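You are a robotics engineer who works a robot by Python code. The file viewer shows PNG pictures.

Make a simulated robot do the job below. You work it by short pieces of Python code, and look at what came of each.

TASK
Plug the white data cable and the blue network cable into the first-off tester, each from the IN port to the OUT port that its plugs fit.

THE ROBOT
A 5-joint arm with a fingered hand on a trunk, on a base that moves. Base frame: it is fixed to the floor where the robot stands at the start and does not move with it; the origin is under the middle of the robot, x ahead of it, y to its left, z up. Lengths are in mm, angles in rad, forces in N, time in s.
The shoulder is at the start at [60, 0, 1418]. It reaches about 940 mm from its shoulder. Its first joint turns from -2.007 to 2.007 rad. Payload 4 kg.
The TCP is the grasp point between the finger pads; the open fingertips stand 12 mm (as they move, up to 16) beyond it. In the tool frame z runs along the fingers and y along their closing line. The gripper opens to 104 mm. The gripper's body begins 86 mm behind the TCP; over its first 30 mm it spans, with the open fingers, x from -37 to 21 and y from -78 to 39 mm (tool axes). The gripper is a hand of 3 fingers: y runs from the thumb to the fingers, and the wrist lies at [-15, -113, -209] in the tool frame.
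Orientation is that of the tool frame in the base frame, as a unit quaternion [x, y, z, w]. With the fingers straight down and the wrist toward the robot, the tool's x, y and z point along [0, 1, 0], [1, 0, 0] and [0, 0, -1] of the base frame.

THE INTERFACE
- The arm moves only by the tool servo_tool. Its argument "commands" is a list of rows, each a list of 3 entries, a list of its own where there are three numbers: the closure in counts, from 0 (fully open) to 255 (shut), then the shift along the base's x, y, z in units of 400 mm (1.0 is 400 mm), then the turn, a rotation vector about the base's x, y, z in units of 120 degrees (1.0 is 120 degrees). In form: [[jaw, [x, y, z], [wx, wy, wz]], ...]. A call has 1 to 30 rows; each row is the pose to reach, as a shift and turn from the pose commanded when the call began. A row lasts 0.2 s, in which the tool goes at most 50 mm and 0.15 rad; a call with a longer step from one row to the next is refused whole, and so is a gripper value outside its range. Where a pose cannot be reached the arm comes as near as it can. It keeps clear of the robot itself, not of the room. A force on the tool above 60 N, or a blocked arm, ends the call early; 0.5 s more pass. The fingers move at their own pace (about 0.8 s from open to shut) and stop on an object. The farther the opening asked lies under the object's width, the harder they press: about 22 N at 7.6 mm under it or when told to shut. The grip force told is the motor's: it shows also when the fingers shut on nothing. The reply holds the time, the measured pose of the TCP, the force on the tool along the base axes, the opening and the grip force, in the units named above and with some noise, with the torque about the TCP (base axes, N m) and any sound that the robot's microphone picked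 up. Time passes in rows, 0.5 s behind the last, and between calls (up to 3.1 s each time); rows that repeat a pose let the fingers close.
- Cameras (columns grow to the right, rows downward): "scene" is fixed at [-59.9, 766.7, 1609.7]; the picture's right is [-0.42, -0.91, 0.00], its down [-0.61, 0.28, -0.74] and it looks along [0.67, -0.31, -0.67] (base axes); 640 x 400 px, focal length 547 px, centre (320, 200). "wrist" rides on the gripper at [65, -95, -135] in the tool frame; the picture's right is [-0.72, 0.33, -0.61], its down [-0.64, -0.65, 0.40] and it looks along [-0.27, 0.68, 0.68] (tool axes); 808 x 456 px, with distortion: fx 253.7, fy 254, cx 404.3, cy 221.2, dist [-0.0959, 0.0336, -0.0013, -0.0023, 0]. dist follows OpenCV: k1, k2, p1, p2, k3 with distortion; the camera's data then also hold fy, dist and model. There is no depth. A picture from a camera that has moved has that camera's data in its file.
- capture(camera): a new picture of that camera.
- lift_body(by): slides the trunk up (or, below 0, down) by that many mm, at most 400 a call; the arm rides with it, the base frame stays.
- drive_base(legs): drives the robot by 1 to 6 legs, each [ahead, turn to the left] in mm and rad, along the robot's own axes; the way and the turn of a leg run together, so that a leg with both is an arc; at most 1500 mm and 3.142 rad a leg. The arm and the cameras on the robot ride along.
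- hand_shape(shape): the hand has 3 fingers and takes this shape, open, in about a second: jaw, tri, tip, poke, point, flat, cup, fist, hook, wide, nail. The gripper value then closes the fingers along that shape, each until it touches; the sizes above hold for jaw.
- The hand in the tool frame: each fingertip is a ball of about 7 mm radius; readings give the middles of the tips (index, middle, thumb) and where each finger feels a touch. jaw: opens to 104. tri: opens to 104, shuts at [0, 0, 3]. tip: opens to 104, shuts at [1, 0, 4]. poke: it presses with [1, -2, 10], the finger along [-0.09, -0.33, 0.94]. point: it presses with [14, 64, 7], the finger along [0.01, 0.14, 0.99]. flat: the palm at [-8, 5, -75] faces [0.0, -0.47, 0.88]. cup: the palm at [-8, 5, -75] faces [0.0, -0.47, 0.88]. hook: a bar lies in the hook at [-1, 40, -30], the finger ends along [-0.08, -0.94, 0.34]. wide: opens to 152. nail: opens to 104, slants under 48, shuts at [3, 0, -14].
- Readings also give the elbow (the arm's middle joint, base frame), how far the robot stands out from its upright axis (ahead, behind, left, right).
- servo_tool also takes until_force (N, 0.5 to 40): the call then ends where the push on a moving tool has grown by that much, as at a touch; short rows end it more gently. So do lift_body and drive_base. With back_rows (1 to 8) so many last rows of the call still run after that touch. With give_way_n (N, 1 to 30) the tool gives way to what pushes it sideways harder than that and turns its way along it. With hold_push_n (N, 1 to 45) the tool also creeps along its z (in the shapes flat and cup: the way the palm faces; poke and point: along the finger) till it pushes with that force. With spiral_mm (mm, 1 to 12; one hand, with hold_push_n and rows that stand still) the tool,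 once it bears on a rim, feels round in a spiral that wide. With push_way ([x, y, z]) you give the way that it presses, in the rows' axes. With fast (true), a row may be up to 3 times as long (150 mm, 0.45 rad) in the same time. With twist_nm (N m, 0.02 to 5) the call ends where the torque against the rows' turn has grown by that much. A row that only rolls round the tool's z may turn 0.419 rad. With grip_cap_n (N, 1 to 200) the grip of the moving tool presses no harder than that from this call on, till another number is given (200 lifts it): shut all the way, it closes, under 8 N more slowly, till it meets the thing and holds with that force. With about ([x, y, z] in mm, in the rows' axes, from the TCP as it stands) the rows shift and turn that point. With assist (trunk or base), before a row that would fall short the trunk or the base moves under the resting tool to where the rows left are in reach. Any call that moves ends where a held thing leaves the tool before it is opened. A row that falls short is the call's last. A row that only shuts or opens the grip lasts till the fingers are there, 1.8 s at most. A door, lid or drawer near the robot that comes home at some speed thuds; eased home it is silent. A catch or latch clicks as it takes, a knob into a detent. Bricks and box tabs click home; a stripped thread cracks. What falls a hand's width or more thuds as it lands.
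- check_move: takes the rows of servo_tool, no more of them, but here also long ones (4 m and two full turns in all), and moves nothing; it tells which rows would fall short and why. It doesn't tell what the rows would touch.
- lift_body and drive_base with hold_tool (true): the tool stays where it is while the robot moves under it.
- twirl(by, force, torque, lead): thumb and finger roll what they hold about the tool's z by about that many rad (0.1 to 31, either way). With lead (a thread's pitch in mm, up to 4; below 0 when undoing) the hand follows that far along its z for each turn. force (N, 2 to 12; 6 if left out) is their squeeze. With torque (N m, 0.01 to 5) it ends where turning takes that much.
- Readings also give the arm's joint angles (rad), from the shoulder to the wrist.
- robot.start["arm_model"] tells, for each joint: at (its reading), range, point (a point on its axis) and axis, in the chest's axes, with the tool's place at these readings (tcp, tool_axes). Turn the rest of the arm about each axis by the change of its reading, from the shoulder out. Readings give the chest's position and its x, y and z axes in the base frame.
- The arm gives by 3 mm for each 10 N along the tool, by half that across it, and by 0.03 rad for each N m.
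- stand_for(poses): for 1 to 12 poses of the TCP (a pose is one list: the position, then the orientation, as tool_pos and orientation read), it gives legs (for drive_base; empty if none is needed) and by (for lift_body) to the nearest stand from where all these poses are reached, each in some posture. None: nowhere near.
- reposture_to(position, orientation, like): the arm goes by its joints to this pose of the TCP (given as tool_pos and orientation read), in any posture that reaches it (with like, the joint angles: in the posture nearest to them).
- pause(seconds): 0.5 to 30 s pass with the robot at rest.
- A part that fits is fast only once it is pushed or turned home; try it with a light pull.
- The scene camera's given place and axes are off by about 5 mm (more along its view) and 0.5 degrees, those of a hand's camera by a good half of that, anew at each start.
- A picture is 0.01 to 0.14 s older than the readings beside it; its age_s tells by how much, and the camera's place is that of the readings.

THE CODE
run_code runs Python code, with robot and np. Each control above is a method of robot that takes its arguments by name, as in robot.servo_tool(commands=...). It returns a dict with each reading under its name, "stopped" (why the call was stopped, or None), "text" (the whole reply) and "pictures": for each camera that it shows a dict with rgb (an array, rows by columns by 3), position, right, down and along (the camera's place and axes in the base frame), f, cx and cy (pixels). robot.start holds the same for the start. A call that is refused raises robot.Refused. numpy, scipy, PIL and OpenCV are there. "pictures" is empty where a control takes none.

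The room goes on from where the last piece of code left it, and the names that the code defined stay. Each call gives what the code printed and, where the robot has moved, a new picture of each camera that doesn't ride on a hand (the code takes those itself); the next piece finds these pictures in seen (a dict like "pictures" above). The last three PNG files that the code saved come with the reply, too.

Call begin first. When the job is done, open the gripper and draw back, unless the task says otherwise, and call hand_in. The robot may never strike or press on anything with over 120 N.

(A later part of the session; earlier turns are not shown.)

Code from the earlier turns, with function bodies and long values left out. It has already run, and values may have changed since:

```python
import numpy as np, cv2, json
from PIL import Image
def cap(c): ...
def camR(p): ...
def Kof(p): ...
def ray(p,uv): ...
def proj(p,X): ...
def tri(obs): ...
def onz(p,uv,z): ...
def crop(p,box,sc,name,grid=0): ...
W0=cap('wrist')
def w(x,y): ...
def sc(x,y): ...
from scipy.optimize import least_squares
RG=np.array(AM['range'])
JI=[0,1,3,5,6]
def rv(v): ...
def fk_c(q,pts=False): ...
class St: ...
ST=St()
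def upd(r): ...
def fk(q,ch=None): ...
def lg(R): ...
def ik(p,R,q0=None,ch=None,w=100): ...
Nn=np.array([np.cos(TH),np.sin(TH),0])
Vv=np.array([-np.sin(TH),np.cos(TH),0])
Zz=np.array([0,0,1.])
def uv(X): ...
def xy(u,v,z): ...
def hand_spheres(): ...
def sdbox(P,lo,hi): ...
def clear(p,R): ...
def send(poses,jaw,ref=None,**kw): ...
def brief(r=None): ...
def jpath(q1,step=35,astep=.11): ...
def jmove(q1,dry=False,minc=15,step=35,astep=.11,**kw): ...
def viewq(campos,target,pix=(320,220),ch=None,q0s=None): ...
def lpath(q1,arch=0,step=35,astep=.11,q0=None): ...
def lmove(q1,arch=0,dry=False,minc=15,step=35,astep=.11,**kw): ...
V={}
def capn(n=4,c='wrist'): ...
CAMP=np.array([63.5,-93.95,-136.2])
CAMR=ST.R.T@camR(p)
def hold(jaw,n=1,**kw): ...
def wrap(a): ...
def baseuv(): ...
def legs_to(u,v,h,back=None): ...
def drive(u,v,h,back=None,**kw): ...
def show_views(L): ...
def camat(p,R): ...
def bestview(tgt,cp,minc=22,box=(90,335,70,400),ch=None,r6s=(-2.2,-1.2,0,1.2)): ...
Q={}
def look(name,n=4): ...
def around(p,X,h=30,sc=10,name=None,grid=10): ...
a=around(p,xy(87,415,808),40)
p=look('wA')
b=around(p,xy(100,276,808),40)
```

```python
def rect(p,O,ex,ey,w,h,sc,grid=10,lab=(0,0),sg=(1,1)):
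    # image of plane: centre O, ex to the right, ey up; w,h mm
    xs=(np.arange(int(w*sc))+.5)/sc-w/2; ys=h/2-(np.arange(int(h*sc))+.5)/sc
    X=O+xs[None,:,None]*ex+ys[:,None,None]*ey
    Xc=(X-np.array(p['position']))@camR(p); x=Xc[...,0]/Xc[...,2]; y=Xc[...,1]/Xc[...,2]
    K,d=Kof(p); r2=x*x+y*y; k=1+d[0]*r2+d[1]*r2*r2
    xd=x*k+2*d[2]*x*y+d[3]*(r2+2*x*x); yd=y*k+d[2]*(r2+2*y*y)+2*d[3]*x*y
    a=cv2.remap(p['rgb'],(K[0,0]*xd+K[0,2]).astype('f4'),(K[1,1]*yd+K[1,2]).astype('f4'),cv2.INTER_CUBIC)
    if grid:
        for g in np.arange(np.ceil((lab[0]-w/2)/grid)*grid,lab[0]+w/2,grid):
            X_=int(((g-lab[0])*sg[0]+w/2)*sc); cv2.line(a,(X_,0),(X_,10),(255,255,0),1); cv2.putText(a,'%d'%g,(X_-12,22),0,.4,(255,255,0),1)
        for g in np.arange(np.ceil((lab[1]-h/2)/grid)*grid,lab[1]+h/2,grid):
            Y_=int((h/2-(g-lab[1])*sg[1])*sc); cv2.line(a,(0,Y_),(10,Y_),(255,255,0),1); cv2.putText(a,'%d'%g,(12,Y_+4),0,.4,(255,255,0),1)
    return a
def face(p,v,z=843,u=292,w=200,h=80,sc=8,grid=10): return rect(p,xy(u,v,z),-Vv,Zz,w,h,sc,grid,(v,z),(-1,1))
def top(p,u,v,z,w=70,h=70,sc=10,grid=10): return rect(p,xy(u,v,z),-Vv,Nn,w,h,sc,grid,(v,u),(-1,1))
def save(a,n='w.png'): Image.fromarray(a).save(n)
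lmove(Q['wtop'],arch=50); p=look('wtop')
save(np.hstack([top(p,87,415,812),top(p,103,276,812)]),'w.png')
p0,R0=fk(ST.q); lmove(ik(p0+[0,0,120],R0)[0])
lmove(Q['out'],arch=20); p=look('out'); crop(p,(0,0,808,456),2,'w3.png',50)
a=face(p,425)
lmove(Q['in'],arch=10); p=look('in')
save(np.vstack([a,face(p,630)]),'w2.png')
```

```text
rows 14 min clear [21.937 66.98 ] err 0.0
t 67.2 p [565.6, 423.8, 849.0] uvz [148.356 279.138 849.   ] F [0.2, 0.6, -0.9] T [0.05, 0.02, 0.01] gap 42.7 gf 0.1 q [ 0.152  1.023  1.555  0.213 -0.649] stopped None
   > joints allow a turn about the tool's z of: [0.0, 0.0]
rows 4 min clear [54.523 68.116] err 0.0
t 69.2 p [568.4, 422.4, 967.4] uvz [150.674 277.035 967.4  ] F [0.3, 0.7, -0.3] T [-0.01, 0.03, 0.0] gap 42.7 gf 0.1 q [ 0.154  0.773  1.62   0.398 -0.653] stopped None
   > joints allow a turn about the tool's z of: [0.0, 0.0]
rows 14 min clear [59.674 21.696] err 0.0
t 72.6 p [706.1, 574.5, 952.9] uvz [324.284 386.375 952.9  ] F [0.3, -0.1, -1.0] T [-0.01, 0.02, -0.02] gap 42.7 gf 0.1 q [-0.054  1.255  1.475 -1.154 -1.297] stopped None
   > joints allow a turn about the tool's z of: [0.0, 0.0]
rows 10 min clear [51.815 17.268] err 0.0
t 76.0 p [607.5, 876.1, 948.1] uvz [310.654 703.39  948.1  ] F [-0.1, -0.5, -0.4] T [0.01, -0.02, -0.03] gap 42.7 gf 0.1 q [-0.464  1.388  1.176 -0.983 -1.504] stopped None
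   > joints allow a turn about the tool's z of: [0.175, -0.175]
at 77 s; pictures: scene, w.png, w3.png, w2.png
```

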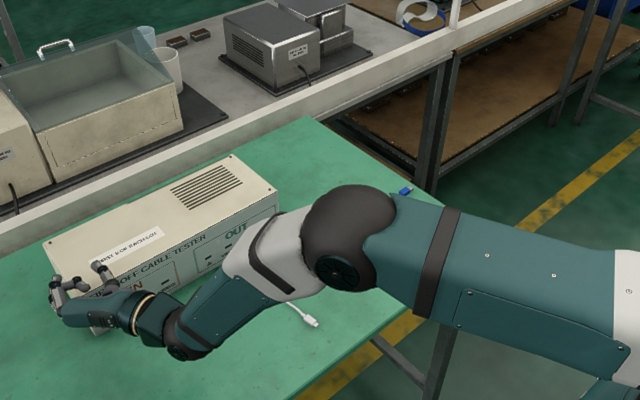

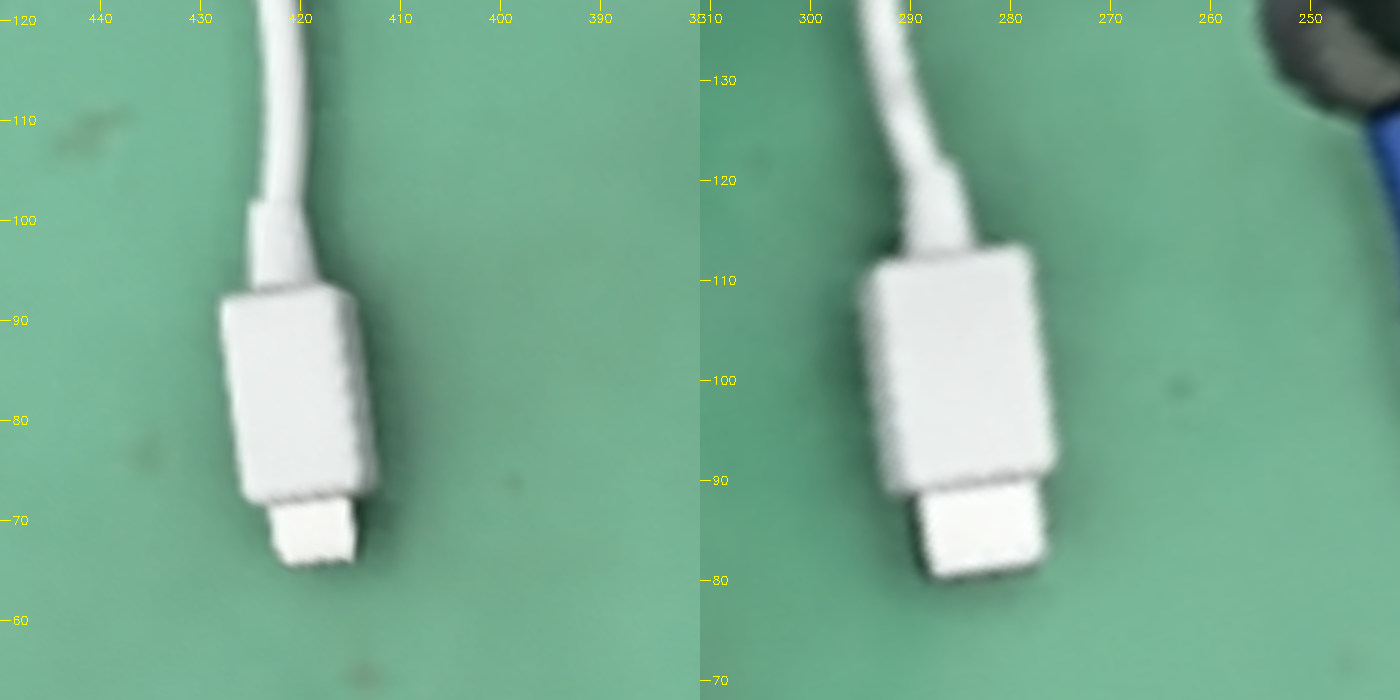

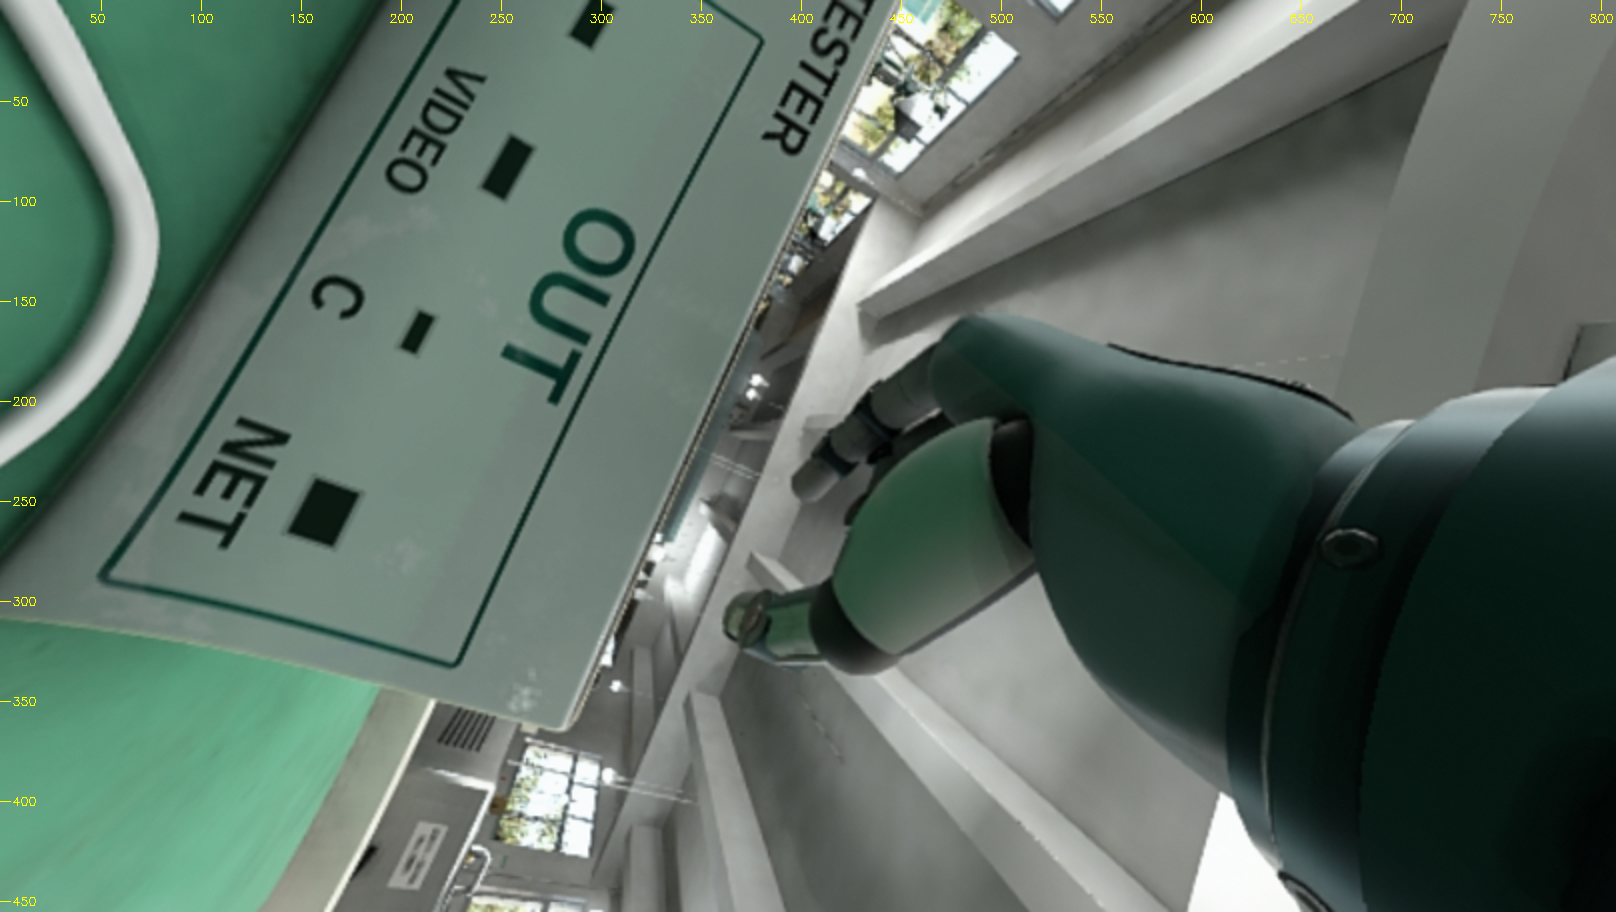

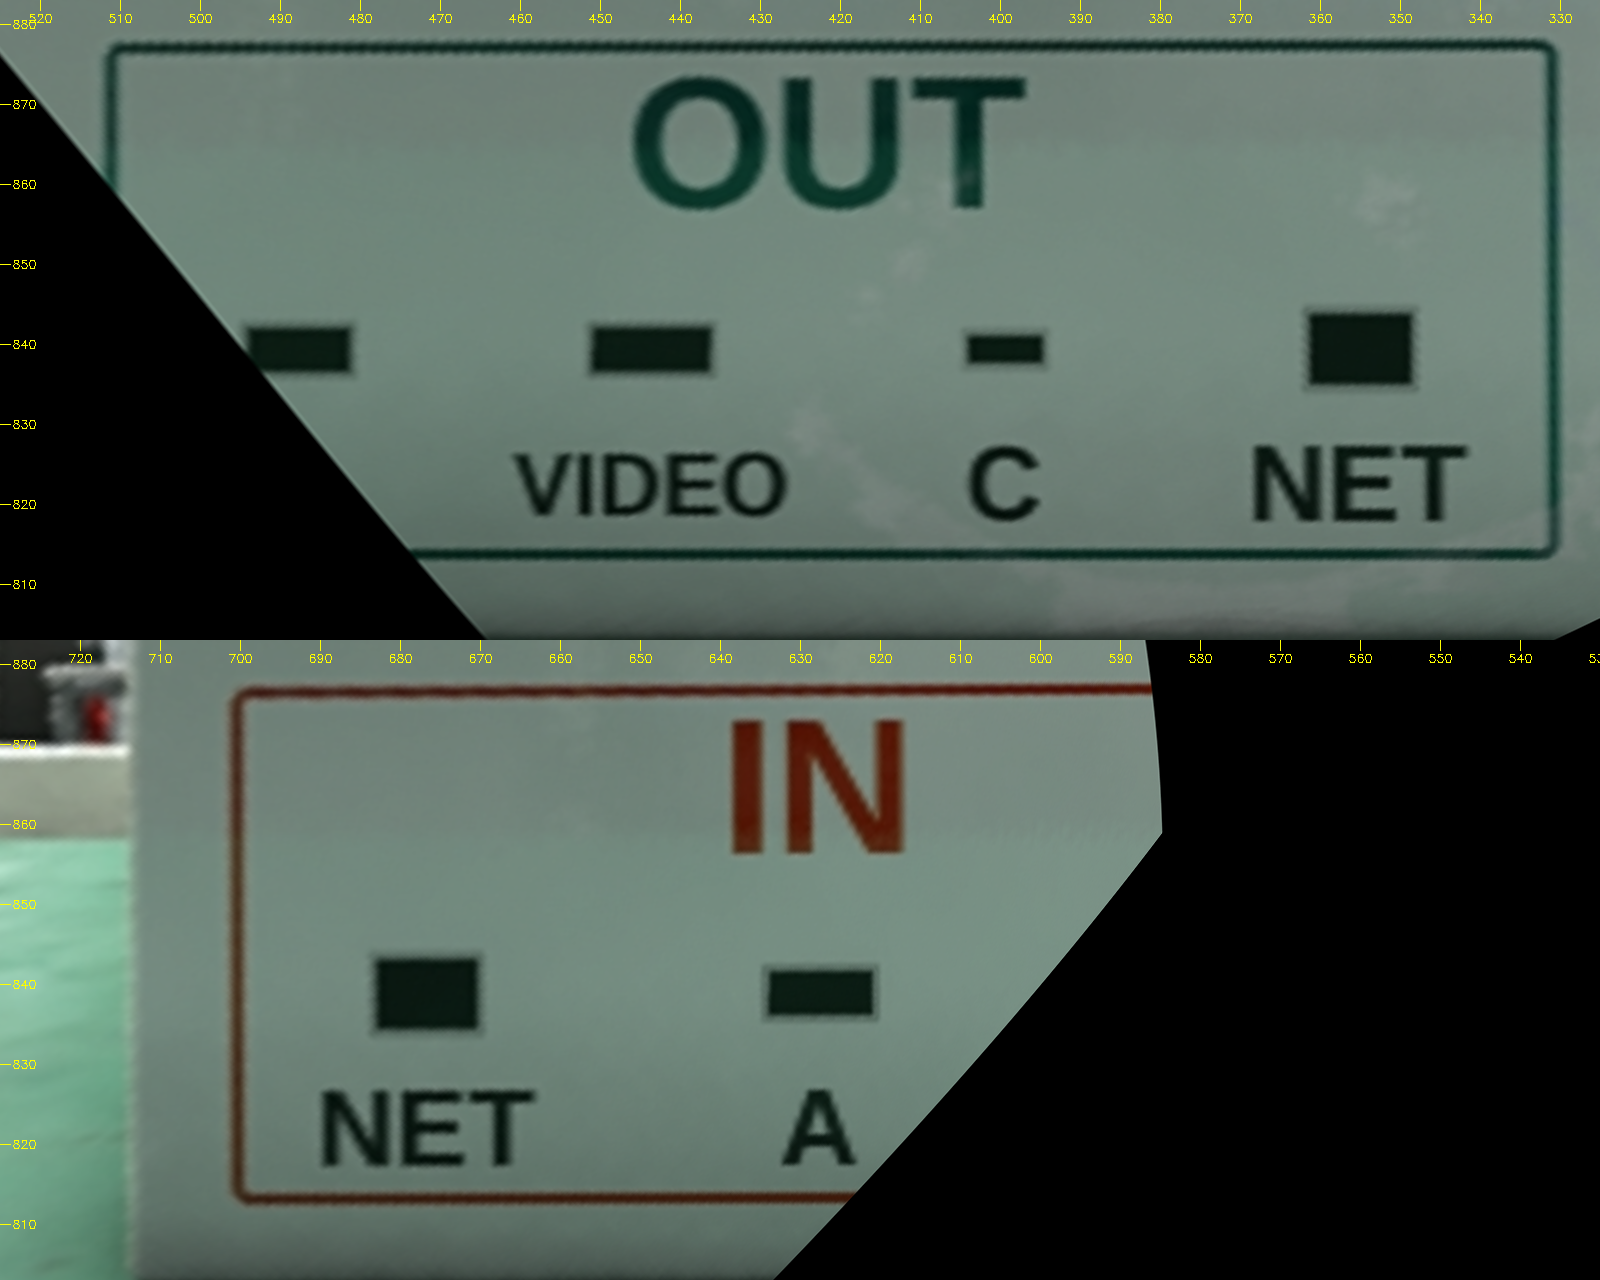

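```python
def tgtcam(p): return uv(p['position'])
cands=[]
for name,tgt,cp,r6s in [('c1',xy(292,620,840),xy(110,560,1000),(0.3,)),('c2',xy(292,520,840),xy(60,480,1020),(1.3,)),('c3',xy(292,420,840),xy(130,420,1010),(0.0,)),('c4',xy(292,420,840),xy(120,250,930),(-1.5,)),('c5',xy(292,520,840),xy(60,420,950),(-2.4,))]:
    Q[name]=bestview(tgt,cp,minc=30,r6s=r6s)
def qview(tgt,r6,pitch,dist,pix=(250,220)):
    lo,hi=RG[JI,0]+.05,RG[JI,1]-.05
    def f(x):
        q=np.r_[x,r6]; p,R=fk(q); c=p+R@CAMP; d=(R@CAMR).T@(tgt-c); d[2]=max(d[2],10); px=254*d[:2]/d[2]+[404,221]
        t,b=clear(p,R)
        return np.r_[.3*(px-pix),.5*(np.linalg.norm(tgt-c)-dist),100*(x[1]+x[2]+x[3]-np.pi/2-pitch),20*max(0,30-t),20*max(0,30-b)]
    so=least_squares(f,np.array([0,1.0,1.7,-.8]),bounds=(lo[:4],hi[:4])); q=np.r_[so.x,r6]; p,R=fk(q)
    print('q',q,'cam',uv(p+R@CAMP),'px',proj(camat(p,R),tgt)[0],'clear',np.array(clear(p,R)),'tcp',uv(p)); return q
Q['d1']=qview(xy(292,600,840),0.0,0.2,230)
Q['d2']=qview(xy(292,520,840),1.3,0.6,260,(300,130))
Q['d3']=qview(xy(292,450,840),2.6,0.9,260,(330,120))
Q['d4']=qview(xy(292,420,840),-2.7,0.5,230,(330,120))
Q['d5']=qview(xy(292,420,840),0.2,1.2,200,(280,100))
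```

```text
q [-0.205  1.032  1.648 -0.799 -0.148] cam [ 109.024  559.953 1000.39 ] px [221.741 258.689] clear [121.555  29.998] tcp [277.034 530.314 952.397]
q [-0.051  0.905  1.924 -0.747  0.094] cam [  60.  480. 1020.] px [282.623 220.14 ] clear [101.58   57.116] tcp [201.046 425.088 927.804]
q [ 0.047  0.984  1.665 -0.625 -0.205] cam [ 129.919  420.009 1010.03 ] px [238.383 258.675] clear [115.708  29.995] tcp [278.291 349.948 943.048]
q [ 0.082  1.031  1.74  -0.918 -1.418] cam [ 94.851 316.369 945.232] px [355.158  47.359] clear [112.232  29.961] tcp [269.009 286.28  958.376]
q [-0.151  0.981  1.884 -1.022 -1.553] cam [ 59.949 420.171 950.011] px [336.425 128.76 ] clear [117.011  53.054] tcp [235.353 439.342 966.599]
q [-0.156  1.225  1.733 -1.228  0.   ] cam [ 59.075 529.409 917.266] px [271.212 210.823] clear [50.191 29.983] tcp [229.245 492.51  884.249]
q [-0.154  1.1    1.901 -0.751  1.3  ] cam [  69.467  499.338 1002.113] px [331.412 183.849] clear [29.983 85.93 ] tcp [159.085 503.142 849.262]
q [-0.277  0.978  1.752 -0.259  2.6  ] cam [ 144.776  480.68  1052.094] px [331.646 122.033] clear [44.773 72.039] tcp [207.251 559.053 905.93 ]
q [-0.204  0.992  1.761 -0.706 -2.7  ] cam [ 117.62   401.162 1019.454] px [331.778 111.553] clear [96.371 29.988] tcp [265.095 487.969 973.359]
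q [0.149 1.088 1.407 0.259 0.2  ] cam [ 162.301  371.094 1012.539] px [277.463 102.057] clear [29.99  29.993] tcp [197.482 304.444 852.135]
at 77 s; pictures: none, as the robot has not moved
```

```python
def smove(q1,minc=15,**kw):
    for arch in (0,25,50,80,120):
        ps,qs,err=lpath(q1,arch); c=np.array([clear(*a) for a in ps[1:]])
        if c.min()>min(minc+10,min(clear(*ps[-1]))-2,min(clear(*ps[0]))-2) and err<5: return lmove(q1,arch,minc=min(minc,c.min()-1),**kw)
    raise RuntimeError('no path')
ims=[]
for n in ('c1','d1','d2','d3','d5','c3','c4','d4','c5'):
    smove(Q[n]); p=look(n,3); ims.append(face(p,520,850,w=400,h=80,sc=3.5,grid=20))
save(np.vstack(ims[:5]),'w.png'); save(np.vstack(ims[5:]),'w2.png')
```

```text
rows 14 min clear [64.501 28.012] err 0.0
t 80.2 p [622.2, 701.3, 951.1] uvz [277.68 531.1  951.1 ] F [0.1, 0.4, -0.2] T [0.0, 0.01, 0.03] gap 42.7 gf 0.0 q [-0.204  1.037  1.649 -0.81  -0.145] stopped None
   > joints allow a turn about the tool's z of: [0.0, 0.0]
rows 7 min clear [50.212 27.642] err 0.0
t 83.0 p [583.7, 652.6, 883.4] uvz [227.475 494.584 883.4  ] F [-0.8, 0.6, 0.2] T [0.01, -0.02, 0.0] gap 42.7 gf 0.2 q [-0.159  1.227  1.737 -1.234 -0.005] stopped None
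   > joints allow a turn about the tool's z of: [0.0, 0.0]
rows 13 min clear [30.003 34.972] err 0.0
t 86.7 p [517.2, 642.9, 851.0] uvz [160.822 503.173 851.   ] F [0.7, -0.2, 0.3] T [-0.01, -0.02, -0.01] gap 42.7 gf 0.0 q [-0.152  1.096  1.901 -0.747  1.309] stopped None
   > joints allow a turn about the tool's z of: [0.0, 0.0]
rows 12 min clear [33.931 71.974] err 0.0
t 90.4 p [547.8, 710.7, 904.7] uvz [208.569 560.212 904.7  ] F [-0.5, 0.3, 0.2] T [0.01, 0.01, 0.02] gap 42.7 gf 0.1 q [-0.276  0.979  1.752 -0.262  2.597] stopped None
   > joints allow a turn about the tool's z of: [0.0, 0.0]
Traceback (most recent call last):
  File "code18", line 9, in <module>
    smove(Q[n]); p=look(n,3); ims.append(face(p,520,850,w=400,h=80,sc=3.5,grid=20))
    ~~~~~^^^^^^
  File "code18", line 6, in smove
    raise RuntimeError('no path')
RuntimeError: no path
at 91 s; pictures: scene
```

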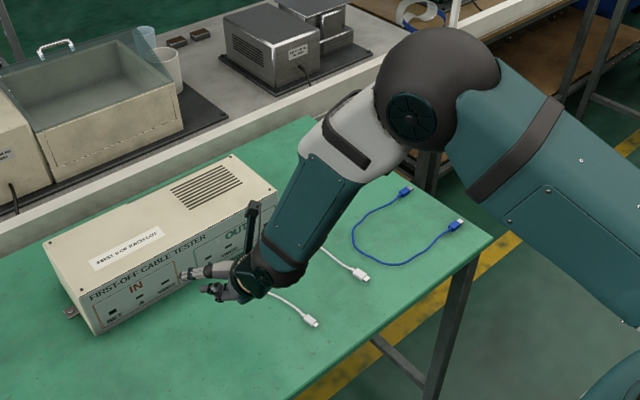

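```python
def upq(q,dz):
    p,R=fk(q); return ik(p+Zz*dz,R,q0=q)[0]
def omove(q1,minc=15,**kw):
    try: return smove(q1,minc,**kw)
    except RuntimeError:
        z0=fk(ST.q)[0][2]; z1=fk(q1)[0][2]; zt=max(z0,z1,980)
        if zt-z0>5: lmove(upq(ST.q,zt-z0),minc=-8)
        smove(upq(q1,zt-z1),minc)
        if zt-z1>1: return lmove(q1,minc=min(minc,min(clear(*fk(q1)))-3),**kw)
for n in ('d5','c3','c4','d4','c5'):
    omove(Q[n]); p=look(n,3); ims.append(face(p,520,850,w=400,h=80,sc=3.5,grid=20))
save(np.vstack(ims[:5]),'w.png'); save(np.vstack(ims[5:]),'w2.png')
```

```text
rows 3 min clear [69.405 72.425] err 0.0
t 92.4 p [547.2, 710.4, 980.1] uvz [207.911 560.085 980.1  ] F [0.4, -0.4, -0.4] T [-0.02, 0.0, -0.02] gap 42.7 gf 0.2 q [-0.276  0.796  1.82  -0.145  2.595] stopped None
   > joints allow a turn about the tool's z of: [0.0, 0.0]
rows 20 min clear [121.958  73.959] err 0.0
t 96.9 p [606.3, 461.9, 978.8] uvz [197.821 304.853 978.8  ] F [-0.9, 0.5, 0.0] T [0.01, 0.0, 0.0] gap 42.7 gf 0.1 q [0.15  0.831 1.478 0.452 0.204] stopped None
   > joints allow a turn about the tool's z of: [0.0, 0.0]
rows 4 min clear [30.033 30.112] err 0.0
t 98.2 p [606.2, 461.9, 854.3] uvz [197.725 304.88  854.3  ] F [-0.4, 0.0, 0.1] T [-0.01, 0.02, 0.0] gap 42.7 gf 0.0 q [0.148 1.089 1.401 0.267 0.195] stopped None
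   > joints allow a turn about the tool's z of: [0.0, 0.0]
rows 4 min clear [63.142 28.906] err 0.0
t 100.2 p [605.6, 460.9, 980.9] uvz [196.877 304.079 980.9  ] F [1.0, 0.4, -0.1] T [-0.01, 0.01, 0.02] gap 42.7 gf 0.1 q [0.148 0.822 1.491 0.44  0.197] stopped None
   > joints allow a turn about the tool's z of: [0.0, 0.0]
rows 9 min clear [152.811  53.387] err 0.0
t 102.4 p [672.2, 527.2, 981.0] uvz [278.887 349.967 981.   ] F [-0.5, -1.2, -0.5] T [-0.02, 0.0, -0.02] gap 42.7 gf 0.0 q [ 0.047  0.894  1.705 -0.572 -0.202] stopped None
   > joints allow a turn about the tool's z of: [0.0, 0.0]
rows 2 min clear [115.48   29.616] err 0.0
t 103.2 p [672.8, 528.0, 942.9] uvz [279.68  350.575 942.9  ] F [-0.1, -0.5, 0.0] T [0.0, -0.02, -0.02] gap 42.7 gf 0.1 q [ 0.047  0.99   1.662 -0.632 -0.208] stopped None
   > joints allow a turn about the tool's z of: [0.0, 0.0]
rows 12 min clear [112.235  29.522] err 0.0
t 106.8 p [679.1, 463.2, 959.7] uvz [268.275 286.476 959.7  ] F [1.0, -0.5, 0.3] T [-0.03, -0.01, -0.02] gap 42.7 gf 0.1 q [ 0.082  1.028  1.747 -0.916 -1.419] stopped None
   > joints allow a turn about the tool's z of: [0.0, -0.349]
rows 14 min clear [96.394 29.92 ] err 0.0
t 111.2 p [622.2, 656.9, 973.9] uvz [265.708 488.344 973.9  ] F [-0.1, -0.8, 0.0] T [-0.01, 0.02, 0.02] gap 42.7 gf 0.2 q [-0.206  0.997  1.763 -0.721 -2.704] stopped None
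   > joints allow a turn about the tool's z of: [0.0, 0.0]
rows 11 min clear [96.575 30.752] err 0.0
t 114.5 p [609.0, 602.1, 967.6] uvz [238.222 439.133 967.6  ] F [-0.3, 0.6, 0.1] T [0.01, -0.04, 0.03] gap 42.7 gf 0.1 q [-0.148  0.981  1.88  -1.014 -1.555] stopped None
   > joints allow a turn about the tool's z of: [0.175, -0.175]
at 115 s; pictures: scene, w.png, w2.png
```

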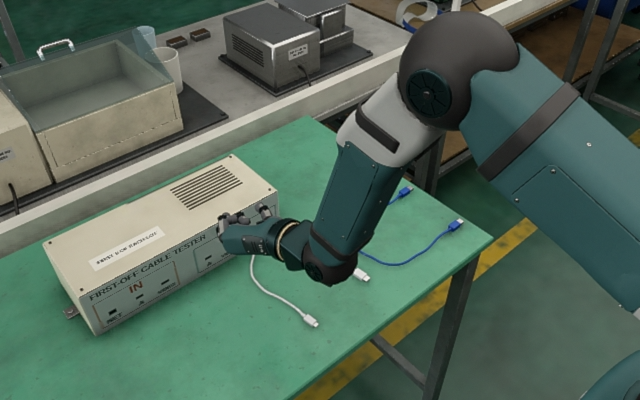

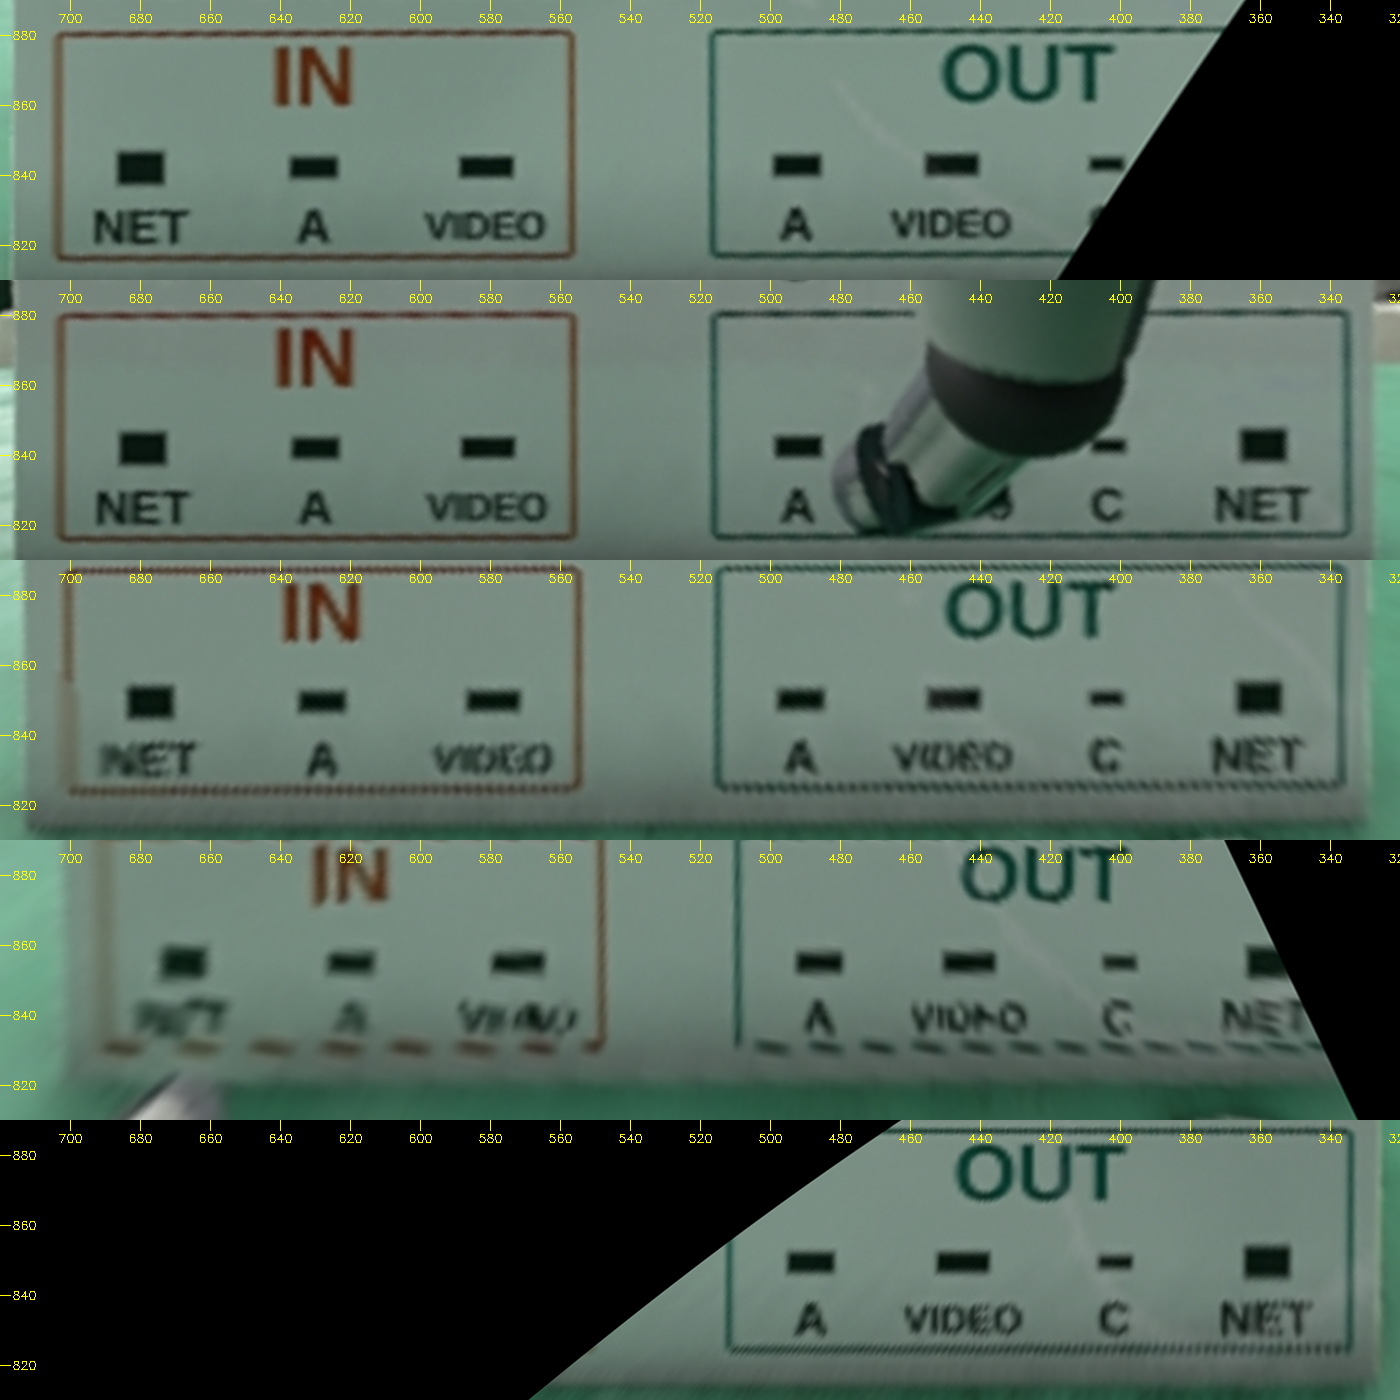

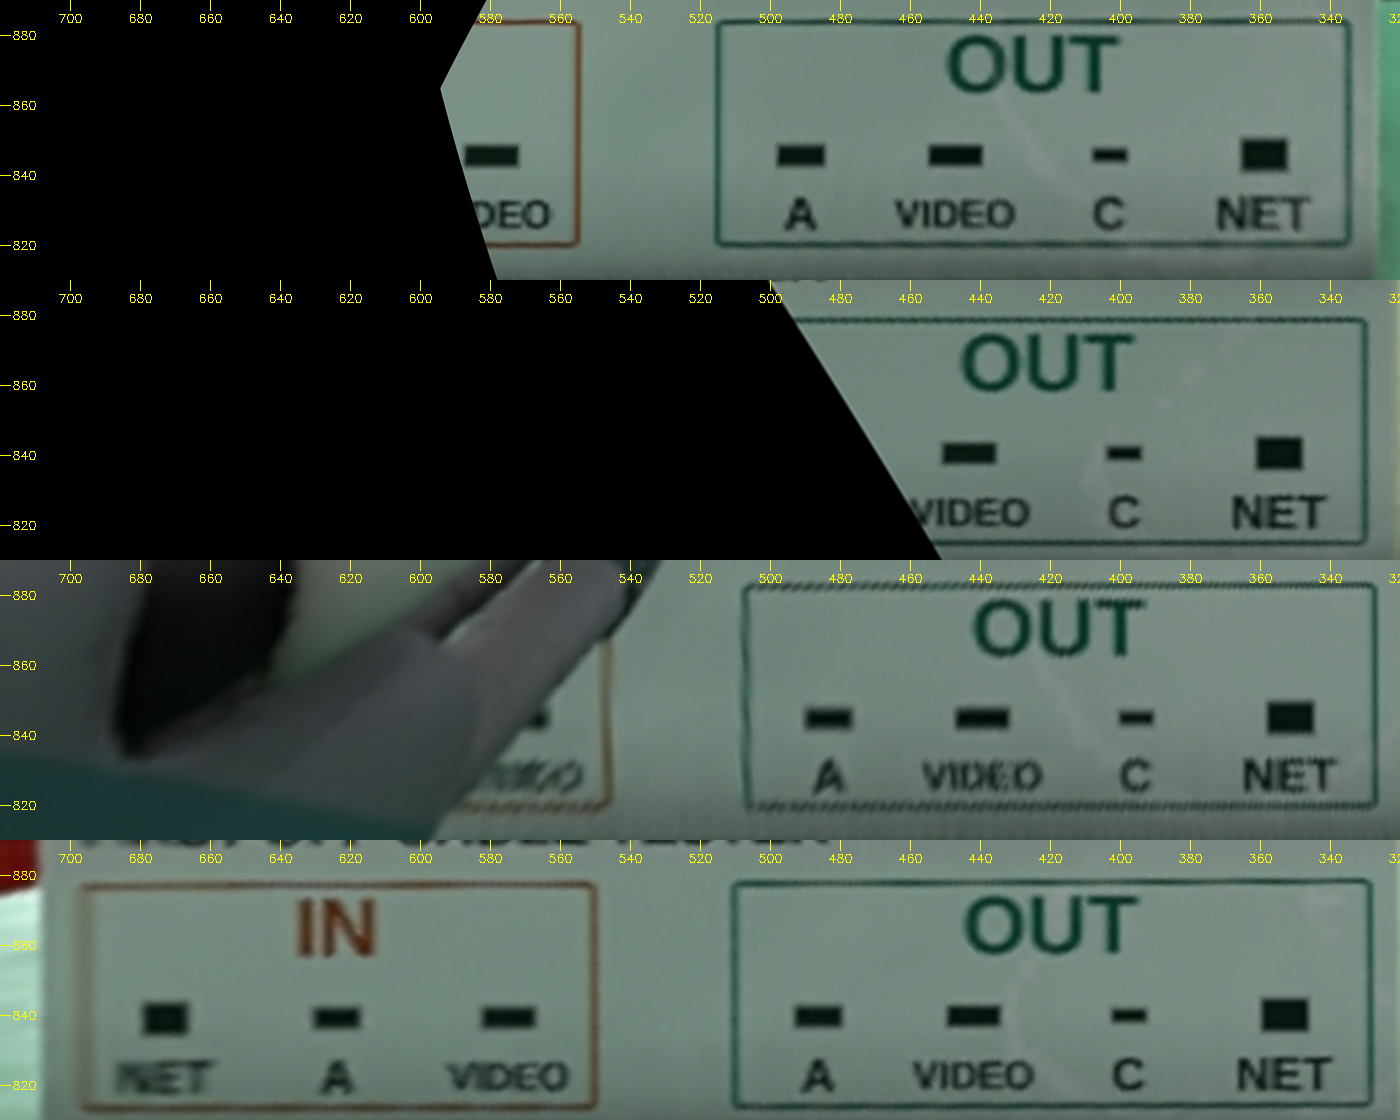

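```python
from scipy import ndimage as ndi
PN=['inNET','inA','inV','outA','outV','outC','outNET']
PV=dict(zip(PN,[676.5,627.5,578.5,488,443.5,399.5,355])); PS=dict(zip(PN,[(12.7,9),(13,5.5),(15,5.5),(13,5.5),(15,5.5),(9.3,3.5),(12.7,9)]))
def findport(p,n,u=292,v=None,z=843,rw=(44,46)):
    v=PV[n] if v is None else v; S=6
    a=face(p,v,z,u,rw[0],rw[1],S,0).astype(float); g=a[...,1]
    valid=a.sum(2)>0
    if valid.mean()<.3: return None
    bg=np.percentile(g[valid],70); lo=np.percentile(g[valid],.5)
    m=(g<(bg+lo)/2)&valid; L,k=ndi.label(m); best=None
    for i in range(1,k+1):
        mm=L==i; ys,xs=np.nonzero(mm); w=(np.ptp(xs)+1)/S; h=(np.ptp(ys)+1)/S; fill=mm.sum()/S/S/w/h
        if abs(w-PS[n][0])<2.2 and abs(h-PS[n][1])<2 and fill>.78:
            d=ndi.binary_dilation(mm,iterations=int(S*2.0))
            if not valid[d].all() or xs.min()<8 or ys.min()<8 or xs.max()>g.shape[1]-8: continue
            ring=ndi.binary_dilation(d,iterations=4)&~d; b=np.median(g[ring]); l=np.percentile(g[mm],20)
            wt=np.clip(((b-g)/(b-l)-.2)/.6,0,1)*d; cy,cx=ndi.center_of_mass(wt)
            best=(xy(u,v+rw[0]/2-(cx+.5)/S,z+rw[1]/2-(cy+.5)/S),w,h,np.std(g[ring])/b)
    return best
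OBS=[]
for k in ['wC','wA','out','in','c1','d1','d2','d3','d5','c3','c4','d4','c5']:
    for n in PN:
        b=findport(V[k],n)
        if b is not None and b[3]<.12: OBS.append((k,n,proj(V[k],b[0])[0]))
print(len(OBS))
def corr(p,x):
    c=dict(p); R=camR(p); u_,_,v_=np.linalg.svd(R); R=u_@v_; Rn=R@rv(x[3:6])
    c.update(position=np.array(p['position'])+R@x[:3],right=Rn[:,0],down=Rn[:,1],along=Rn[:,2]); return c
def res(x):
    cs={k:corr(V[k],x) for k in set(o[0] for o in OBS)}
    return np.concatenate([proj(cs[k],xy(*x[6+3*PN.index(n):9+3*PN.index(n)]))[0]-px for k,n,px in OBS])
x0=np.r_[np.zeros(6),np.concatenate([[292,PV[n],840] for n in PN])]
so=least_squares(res,x0,loss='soft_l1',f_scale=.3,x_scale=np.r_[1,1,1,.005,.005,.005,np.ones(21)])
e=res(so.x).reshape(-1,2); print('rms',np.sqrt((e**2).mean()),so.x[:6]); print(so.x[6:].reshape(-1,3))
print(np.sqrt(np.diag(np.linalg.inv(so.jac.T@so.jac)))*np.sqrt((e**2).mean()))
for k in dict.fromkeys(o[0] for o in OBS):
    ee=e[[o[0]==k for o in OBS]]; print(k,len(ee),ee.mean(0),ee.std(0), V[k]['tool'][1].T@(np.array(V[k]['position'])-V[k]['tool'][0]))
```

```text
61
rms 0.5697639933169147 [1.155 2.398 3.267 0.003 0.005 0.003]
[[298.199 678.926 840.905]
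 [297.809 628.512 841.144]
 [297.829 578.577 841.133]
 [297.761 488.625 841.294]
 [297.588 443.88  841.509]
 [297.4   398.747 841.692]
 [297.164 353.851 841.839]]
[0.57  0.475 0.41  0.001 0.002 0.001 0.824 0.509 0.491 0.752 0.303 0.452 0.945 0.488 0.641 0.665 0.3   0.5   0.659 0.252 0.446 0.746 0.23  0.443
 0.786 0.36  0.5  ]
wC 7 [ 0.571 -0.12 ] [0.393 0.219] [  62.733  -95.79  -134.956]
wA 4 [-0.346  0.068] [0.089 0.102] [  63.451  -94.954 -134.006]
out 3 [ 0.063 -0.004] [0.155 0.241] [  62.906  -95.006 -133.642]
in 2 [-0.08   0.057] [0.045 0.058] [  64.271  -95.69  -135.899]
c1 5 [ 0.271 -0.245] [0.197 0.303] [  63.521  -95.126 -135.536]
d1 5 [-0.816 -0.098] [0.594 0.264] [  62.939  -93.897 -135.135]
d2 7 [0.397 0.133] [0.127 0.179] [  65.655  -94.735 -136.552]
d3 6 [ 0.148 -0.127] [0.039 0.174] [  66.333  -96.128 -138.413]
d5 4 [-0.049 -1.162] [0.137 0.209] [  63.677  -95.021 -134.836]
c3 4 [-1.022  1.21 ] [0.205 0.113] [  63.628  -93.193 -136.748]
c4 3 [-1.177  0.388] [0.017 0.073] [  64.117  -94.882 -135.426]
d4 4 [-0.988  0.34 ] [0.215 0.184] [  64.687  -94.863 -136.001]
c5 7 [ 0.283 -0.117] [0.162 0.108] [  64.273  -96.638 -134.304]
at 115 s; pictures: none, as the robot has not moved
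```

```python
def corrT(p,x):
    tp,tR=p['tool']; c=dict(p); R=tR@CAMR; u_,_,v_=np.linalg.svd(R); R=u_@v_; Rn=R@rv(x[3:6])
    c.update(position=tp+tR@CAMP+R@x[:3],right=Rn[:,0],down=Rn[:,1],along=Rn[:,2]); return c
def corrM(p,x):
    tp,tR=p['tool']; c=corr(p,x); R=camR(p); c['position']=tp+R@CAMR.T@CAMP+R@x[:3]; return c
for cf in (corrT,corrM):
    def res(x):
        cs={k:cf(V[k],x) for k in set(o[0] for o in OBS)}
        return np.concatenate([proj(cs[k],xy(*x[6+3*PN.index(n):9+3*PN.index(n)]))[0]-px for k,n,px in OBS])
    so=least_squares(res,x0,loss='soft_l1',f_scale=.3,x_scale=np.r_[1,1,1,.005,.005,.005,np.ones(21)])
    e=res(so.x).reshape(-1,2); print('rms',np.sqrt((e**2).mean()),so.x[:6]); print(so.x[6:].reshape(-1,3))
    for k in dict.fromkeys(o[0] for o in OBS):
        ee=e[[o[0]==k for o in OBS]]; tp,tR=V[k]['tool']; print(k,len(ee),ee.mean(0),ee.std(0),1000*lg(tR.T@camR(V[k])@CAMR.T), np.array(V[k]['position'])-tp-tR@[64.5,-95,-135.3])
```

```text
rms 0.6764602973318005 [-1.399  2.165  3.279  0.001  0.008  0.005]
[[298.398 679.623 840.17 ]
 [297.682 629.38  840.498]
 [299.142 580.57  839.515]
 [298.75  490.266 839.408]
 [298.825 445.259 839.167]
 [299.135 399.972 838.699]
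 [299.097 354.521 838.785]]
wC 7 [0.232 0.587] [0.175 0.58 ] [1.281 1.141 2.635] [ 0.637 -0.963  1.591]
wA 4 [ 0.33  -0.153] [0.171 0.12 ] [-2.658 -3.64   2.154] [ 1.419 -0.245  0.839]
out 3 [0.545 1.254] [0.539 0.88 ] [-2.396 -2.086  0.465] [ 1.71  -0.892  1.253]
in 2 [ 0.236 -0.384] [0.114 0.12 ] [-3.238  0.509  2.714] [-0.519 -0.753  0.224]
c1 5 [-0.14   0.427] [0.048 0.329] [-0.895 -0.111 -0.4  ] [ 0.271 -0.944  0.255]
d1 5 [0.295 0.248] [0.532 0.133] [-4.119 -1.103  1.229] [ 1.484 -1.027  0.651]
d2 7 [-0.314  0.116] [0.104 0.292] [-2.082 -0.183 -0.079] [ 0.447 -0.484  1.593]
d3 6 [-0.113 -0.593] [0.369 0.516] [-0.382 -0.189 -1.221] [-0.498 -2.747  2.555]
d5 4 [ 0.007 -0.114] [0.111 0.094] [-2.774  1.701  1.446] [-0.183 -0.781 -0.5  ]
c3 4 [ 0.195 -0.123] [0.152 0.04 ] [-1.066  0.146  0.932] [ 1.056 -0.138  2.233]
c4 3 [-1.904 -0.653] [0.225 0.196] [-0.689  0.004  1.737] [0.062 0.124 0.396]
d4 4 [ 1.194 -0.012] [0.104 0.035] [-1.103 -3.289 -0.497] [-0.629 -0.263 -0.284]
c5 7 [-1.172 -0.035] [0.556 0.178] [-0.688 -0.34  -0.453] [ 0.673 -1.793  0.246]
rms 0.6400301401675755 [-1.015  1.992  3.592  0.001  0.005  0.004]
[[298.574 679.92  840.103]
 [298.16  629.75  840.286]
 [299.071 580.499 839.672]
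 [299.043 490.282 839.441]
 [299.231 445.228 839.097]
 [299.591 399.91  838.618]
 [299.586 354.375 838.652]]
wC 7 [0.526 0.218] [0.14  0.358] [1.281 1.141 2.635] [ 0.637 -0.963  1.591]
wA 4 [ 0.091 -0.002] [0.095 0.106] [-2.658 -3.64   2.154] [ 1.419 -0.245  0.839]
out 3 [0.362 1.205] [0.369 0.882] [-2.396 -2.086  0.465] [ 1.71  -0.892  1.253]
in 2 [ 0.063 -0.354] [0.011 0.061] [-3.238  0.509  2.714] [-0.519 -0.753  0.224]
c1 5 [-0.067  0.249] [0.065 0.181] [-0.895 -0.111 -0.4  ] [ 0.271 -0.944  0.255]
d1 5 [-0.018  0.356] [0.322 0.079] [-4.119 -1.103  1.229] [ 1.484 -1.027  0.651]
d2 7 [-0.345  0.115] [0.1   0.251] [-2.082 -0.183 -0.079] [ 0.447 -0.484  1.593]
d3 6 [-0.08  -0.538] [0.323 0.593] [-0.382 -0.189 -1.221] [-0.498 -2.747  2.555]
d5 4 [-0.073 -0.071] [0.068 0.065] [-2.774  1.701  1.446] [-0.183 -0.781 -0.5  ]
c3 4 [ 0.483 -0.163] [0.143 0.017] [-1.066  0.146  0.932] [ 1.056 -0.138  2.233]
c4 3 [-2.1   -0.536] [0.225 0.299] [-0.689  0.004  1.737] [0.062 0.124 0.396]
d4 4 [ 1.317 -0.142] [0.11  0.188] [-1.103 -3.289 -0.497] [-0.629 -0.263 -0.284]
c5 7 [-0.856 -0.032] [0.655 0.119] [-0.688 -0.34  -0.453] [ 0.673 -1.793  0.246]
at 115 s; pictures: none, as the robot has not moved
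```

```python
print(V['c5']['tool'][0],V['c5']['position'],V['c5']['along'])
for i in range(5):
    upd(robot.pause(seconds=1)); p=cap('wrist')
    print(ST.p,ST.r['orientation'],ST.q,ST.cp,p['position'],p['along'],ST.R.T@(np.array(p['position'])-ST.p), fk(ST.q)[0]-ST.p)
V['c5b']=capn(3); V['c5b']['tool']=(ST.p.copy(),ST.R.copy())
for n in PN:
    a,b=findport(V['c5'],n),findport(V['c5b'],n)
    if a and b: print(n,proj(V['c5'],a[0])[0],proj(V['c5b'],b[0])[0])
def corrI(p,x,cf):
    c=cf(p,x); i=x[27:]; c['f']=p['f']+i[0]; c['fy']=p['fy']+i[0]+i[5]; c['cx']=p['cx']+i[1]; c['cy']=p['cy']+i[2]; c['dist']=np.array(p['dist'])+[i[3],i[4],0,0,0]; return c
for cf in (corr,corrT):
    def res(x):
        cs={k:corrI(V[k],x,cf) for k in set(o[0] for o in OBS)}
        return np.concatenate([proj(cs[k],xy(*x[6+3*PN.index(n):9+3*PN.index(n)]))[0]-px for k,n,px in OBS])
    so=least_squares(res,np.r_[x0,np.zeros(6)],x_scale=np.r_[1,1,1,.005,.005,.005,np.ones(21),1,1,1,.01,.01,1])
    e=res(so.x).reshape(-1,2); print('rms',np.sqrt((e**2).mean()),so.x[:6],so.x[27:]); print(so.x[6:27].reshape(-1,3))
```

```text
[609.1 602.2 967.7] [446.4 533.3 950.7] [0.847 0.531 0.001]
[609.1 602.2 967.7] [0.032, 0.782, -0.123, 0.611] [-0.148  0.981  1.878 -1.014 -1.557] [ -64.8  344.1 1218.2] [446.4 533.3 950.7] [0.847 0.531 0.   ] [  64.273  -96.638 -134.304] [-0.435 -1.661 -0.709]
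[609.1 602.2 967.7] [0.032, 0.782, -0.123, 0.611] [-0.148  0.981  1.878 -1.014 -1.557] [ -64.8  344.1 1218.2] [446.4 533.3 950.7] [0.847 0.531 0.   ] [  64.273  -96.638 -134.304] [-0.435 -1.661 -0.709]
[609.1 602.2 967.7] [0.032, 0.782, -0.123, 0.611] [-0.148  0.981  1.878 -1.014 -1.557] [ -64.8  344.1 1218.2] [446.4 533.3 950.7] [0.847 0.531 0.   ] [  64.273  -96.638 -134.304] [-0.435 -1.661 -0.709]
[609.1 602.2 967.7] [0.032, 0.782, -0.123, 0.611] [-0.148  0.981  1.878 -1.014 -1.557] [ -64.8  344.1 1218.2] [446.4 533.3 950.7] [0.847 0.531 0.   ] [  64.273  -96.638 -134.304] [-0.435 -1.661 -0.709]
[609.1 602.2 967.7] [0.032, 0.782, -0.123, 0.611] [-0.148  0.981  1.878 -1.014 -1.557] [ -64.8  344.1 1218.2] [446.4 533.3 950.7] [0.847 0.531 0.   ] [  64.273  -96.638 -134.304] [-0.435 -1.661 -0.709]
inNET [425.502  44.702] [425.512  44.703]
inA [401.075  66.768] [401.068  66.761]
inV [373.384  91.888] [373.388  91.88 ]
outA [314.787 146.882] [314.777 146.858]
outV [281.167 179.591] [281.156 179.556]
outC [244.757 215.868] [244.728 215.849]
outNET [205.363 255.737] [205.312 255.695]
rms 0.5046935917894684 [-0.157  2.371  5.274  0.005 -0.004  0.002] [-0.954 -3.7   -0.6   -0.008  0.004 -0.515]
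[[296.907 678.339 841.392]
 [297.128 628.396 841.41 ]
 [296.849 578.193 841.724]
 [296.904 488.681 841.92 ]
 [297.249 443.807 841.665]
 [297.076 398.676 841.858]
 [296.865 353.775 841.959]]
rms 0.574023542711292 [-3.106  1.467  7.992  0.002  0.     0.005] [-3.599 -3.447 -0.867 -0.006  0.001 -0.704]
[[297.548 679.946 840.616]
 [298.152 630.459 840.462]
 [298.587 580.611 839.836]
 [298.68  490.422 839.542]
 [298.728 445.435 839.392]
 [298.89  400.22  839.245]
 [298.796 354.829 839.231]]
at 120 s; pictures: scene
```

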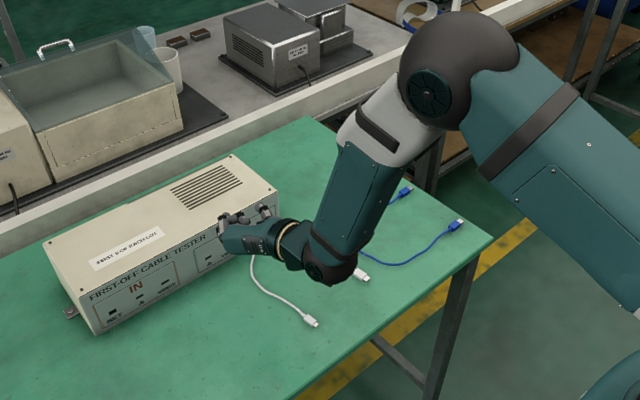

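```python
import time
def res(x):
    cs={k:corr(V[k],x) for k in set(o[0] for o in OBS)}
    e=np.concatenate([proj(cs[k],xy(x[6]+x[7]*(x[9+PN.index(n)]-500),x[9+PN.index(n)],x[8]))[0]-px for k,n,px in OBS])
    return np.r_[e,x[:3]/3*.6,x[3:6]/.006*.6]
so=least_squares(res,np.r_[np.zeros(6),297,0,841,[PV[n] for n in PN]],x_scale=np.r_[1,1,1,.005,.005,.005,1,.005,np.ones(8)])
print(so.x*np.r_[1,1,1,1000,1000,1000,1,1000,np.ones(8)],np.sqrt((so.fun**2).mean()))
XC=so.x[:6].copy(); PORT={n:xy(so.x[6]+so.x[7]*(so.x[9+i]-500),so.x[9+i],so.x[8]) for i,n in enumerate(PN)}
def look(name,n=3,wait=.8):
    upd(robot.pause(seconds=wait)); p=capn(n); p['tool']=(ST.p.copy(),ST.R.copy()); p['tips']=np.array(ST.r['fingertips']); V[name]=p; return corr(p,XC)
def C(name): return corr(V[name],XC)
qb=np.array([0.25,0.95,1.25,1.75,-2.1]); print(uv(fk(qb)[0]),clear(*fk(qb)))
lmove(upq(ST.q,90)); omove(qb); p=look('back'); crop(p,(0,0,808,456),2,'w.png',50);
```

```text
[  1.292   2.648   2.878   3.177   4.802   2.487 297.347  -1.452 841.484 678.156 628.166 578.378 488.592 443.838 398.71  353.634] 0.5532090061851886
[  -3.181  228.459 1040.731] (np.float64(224.20549672059826), np.float64(266.452778478604))
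rows 3 min clear [147.738  77.725] err 0.0
t 121.5 p [607.4, 601.9, 1059.1] uvz [ 236.627  439.372 1059.1  ] F [1.0, -0.2, 0.4] T [0.02, -0.03, 0.03] gap 42.7 gf 0.0 q [-0.15   0.735  1.979 -0.866 -1.557] stopped None
   > joints allow a turn about the tool's z of: [0.175, -0.175]
rows 20 min clear [216.016 135.214] err 0.0
t 126.1 p [432.6, 334.2, 1043.9] uvz [  -3.877  228.715 1043.9  ] F [-0.6, -0.6, 0.2] T [-0.01, 0.0, 0.01] gap 42.7 gf 0.1 q [ 0.253  0.942  1.257  1.747 -2.101] stopped None
   > joints allow a turn about the tool's z of: [0.0, 0.0]
at 127 s; pictures: scene, w.png
```

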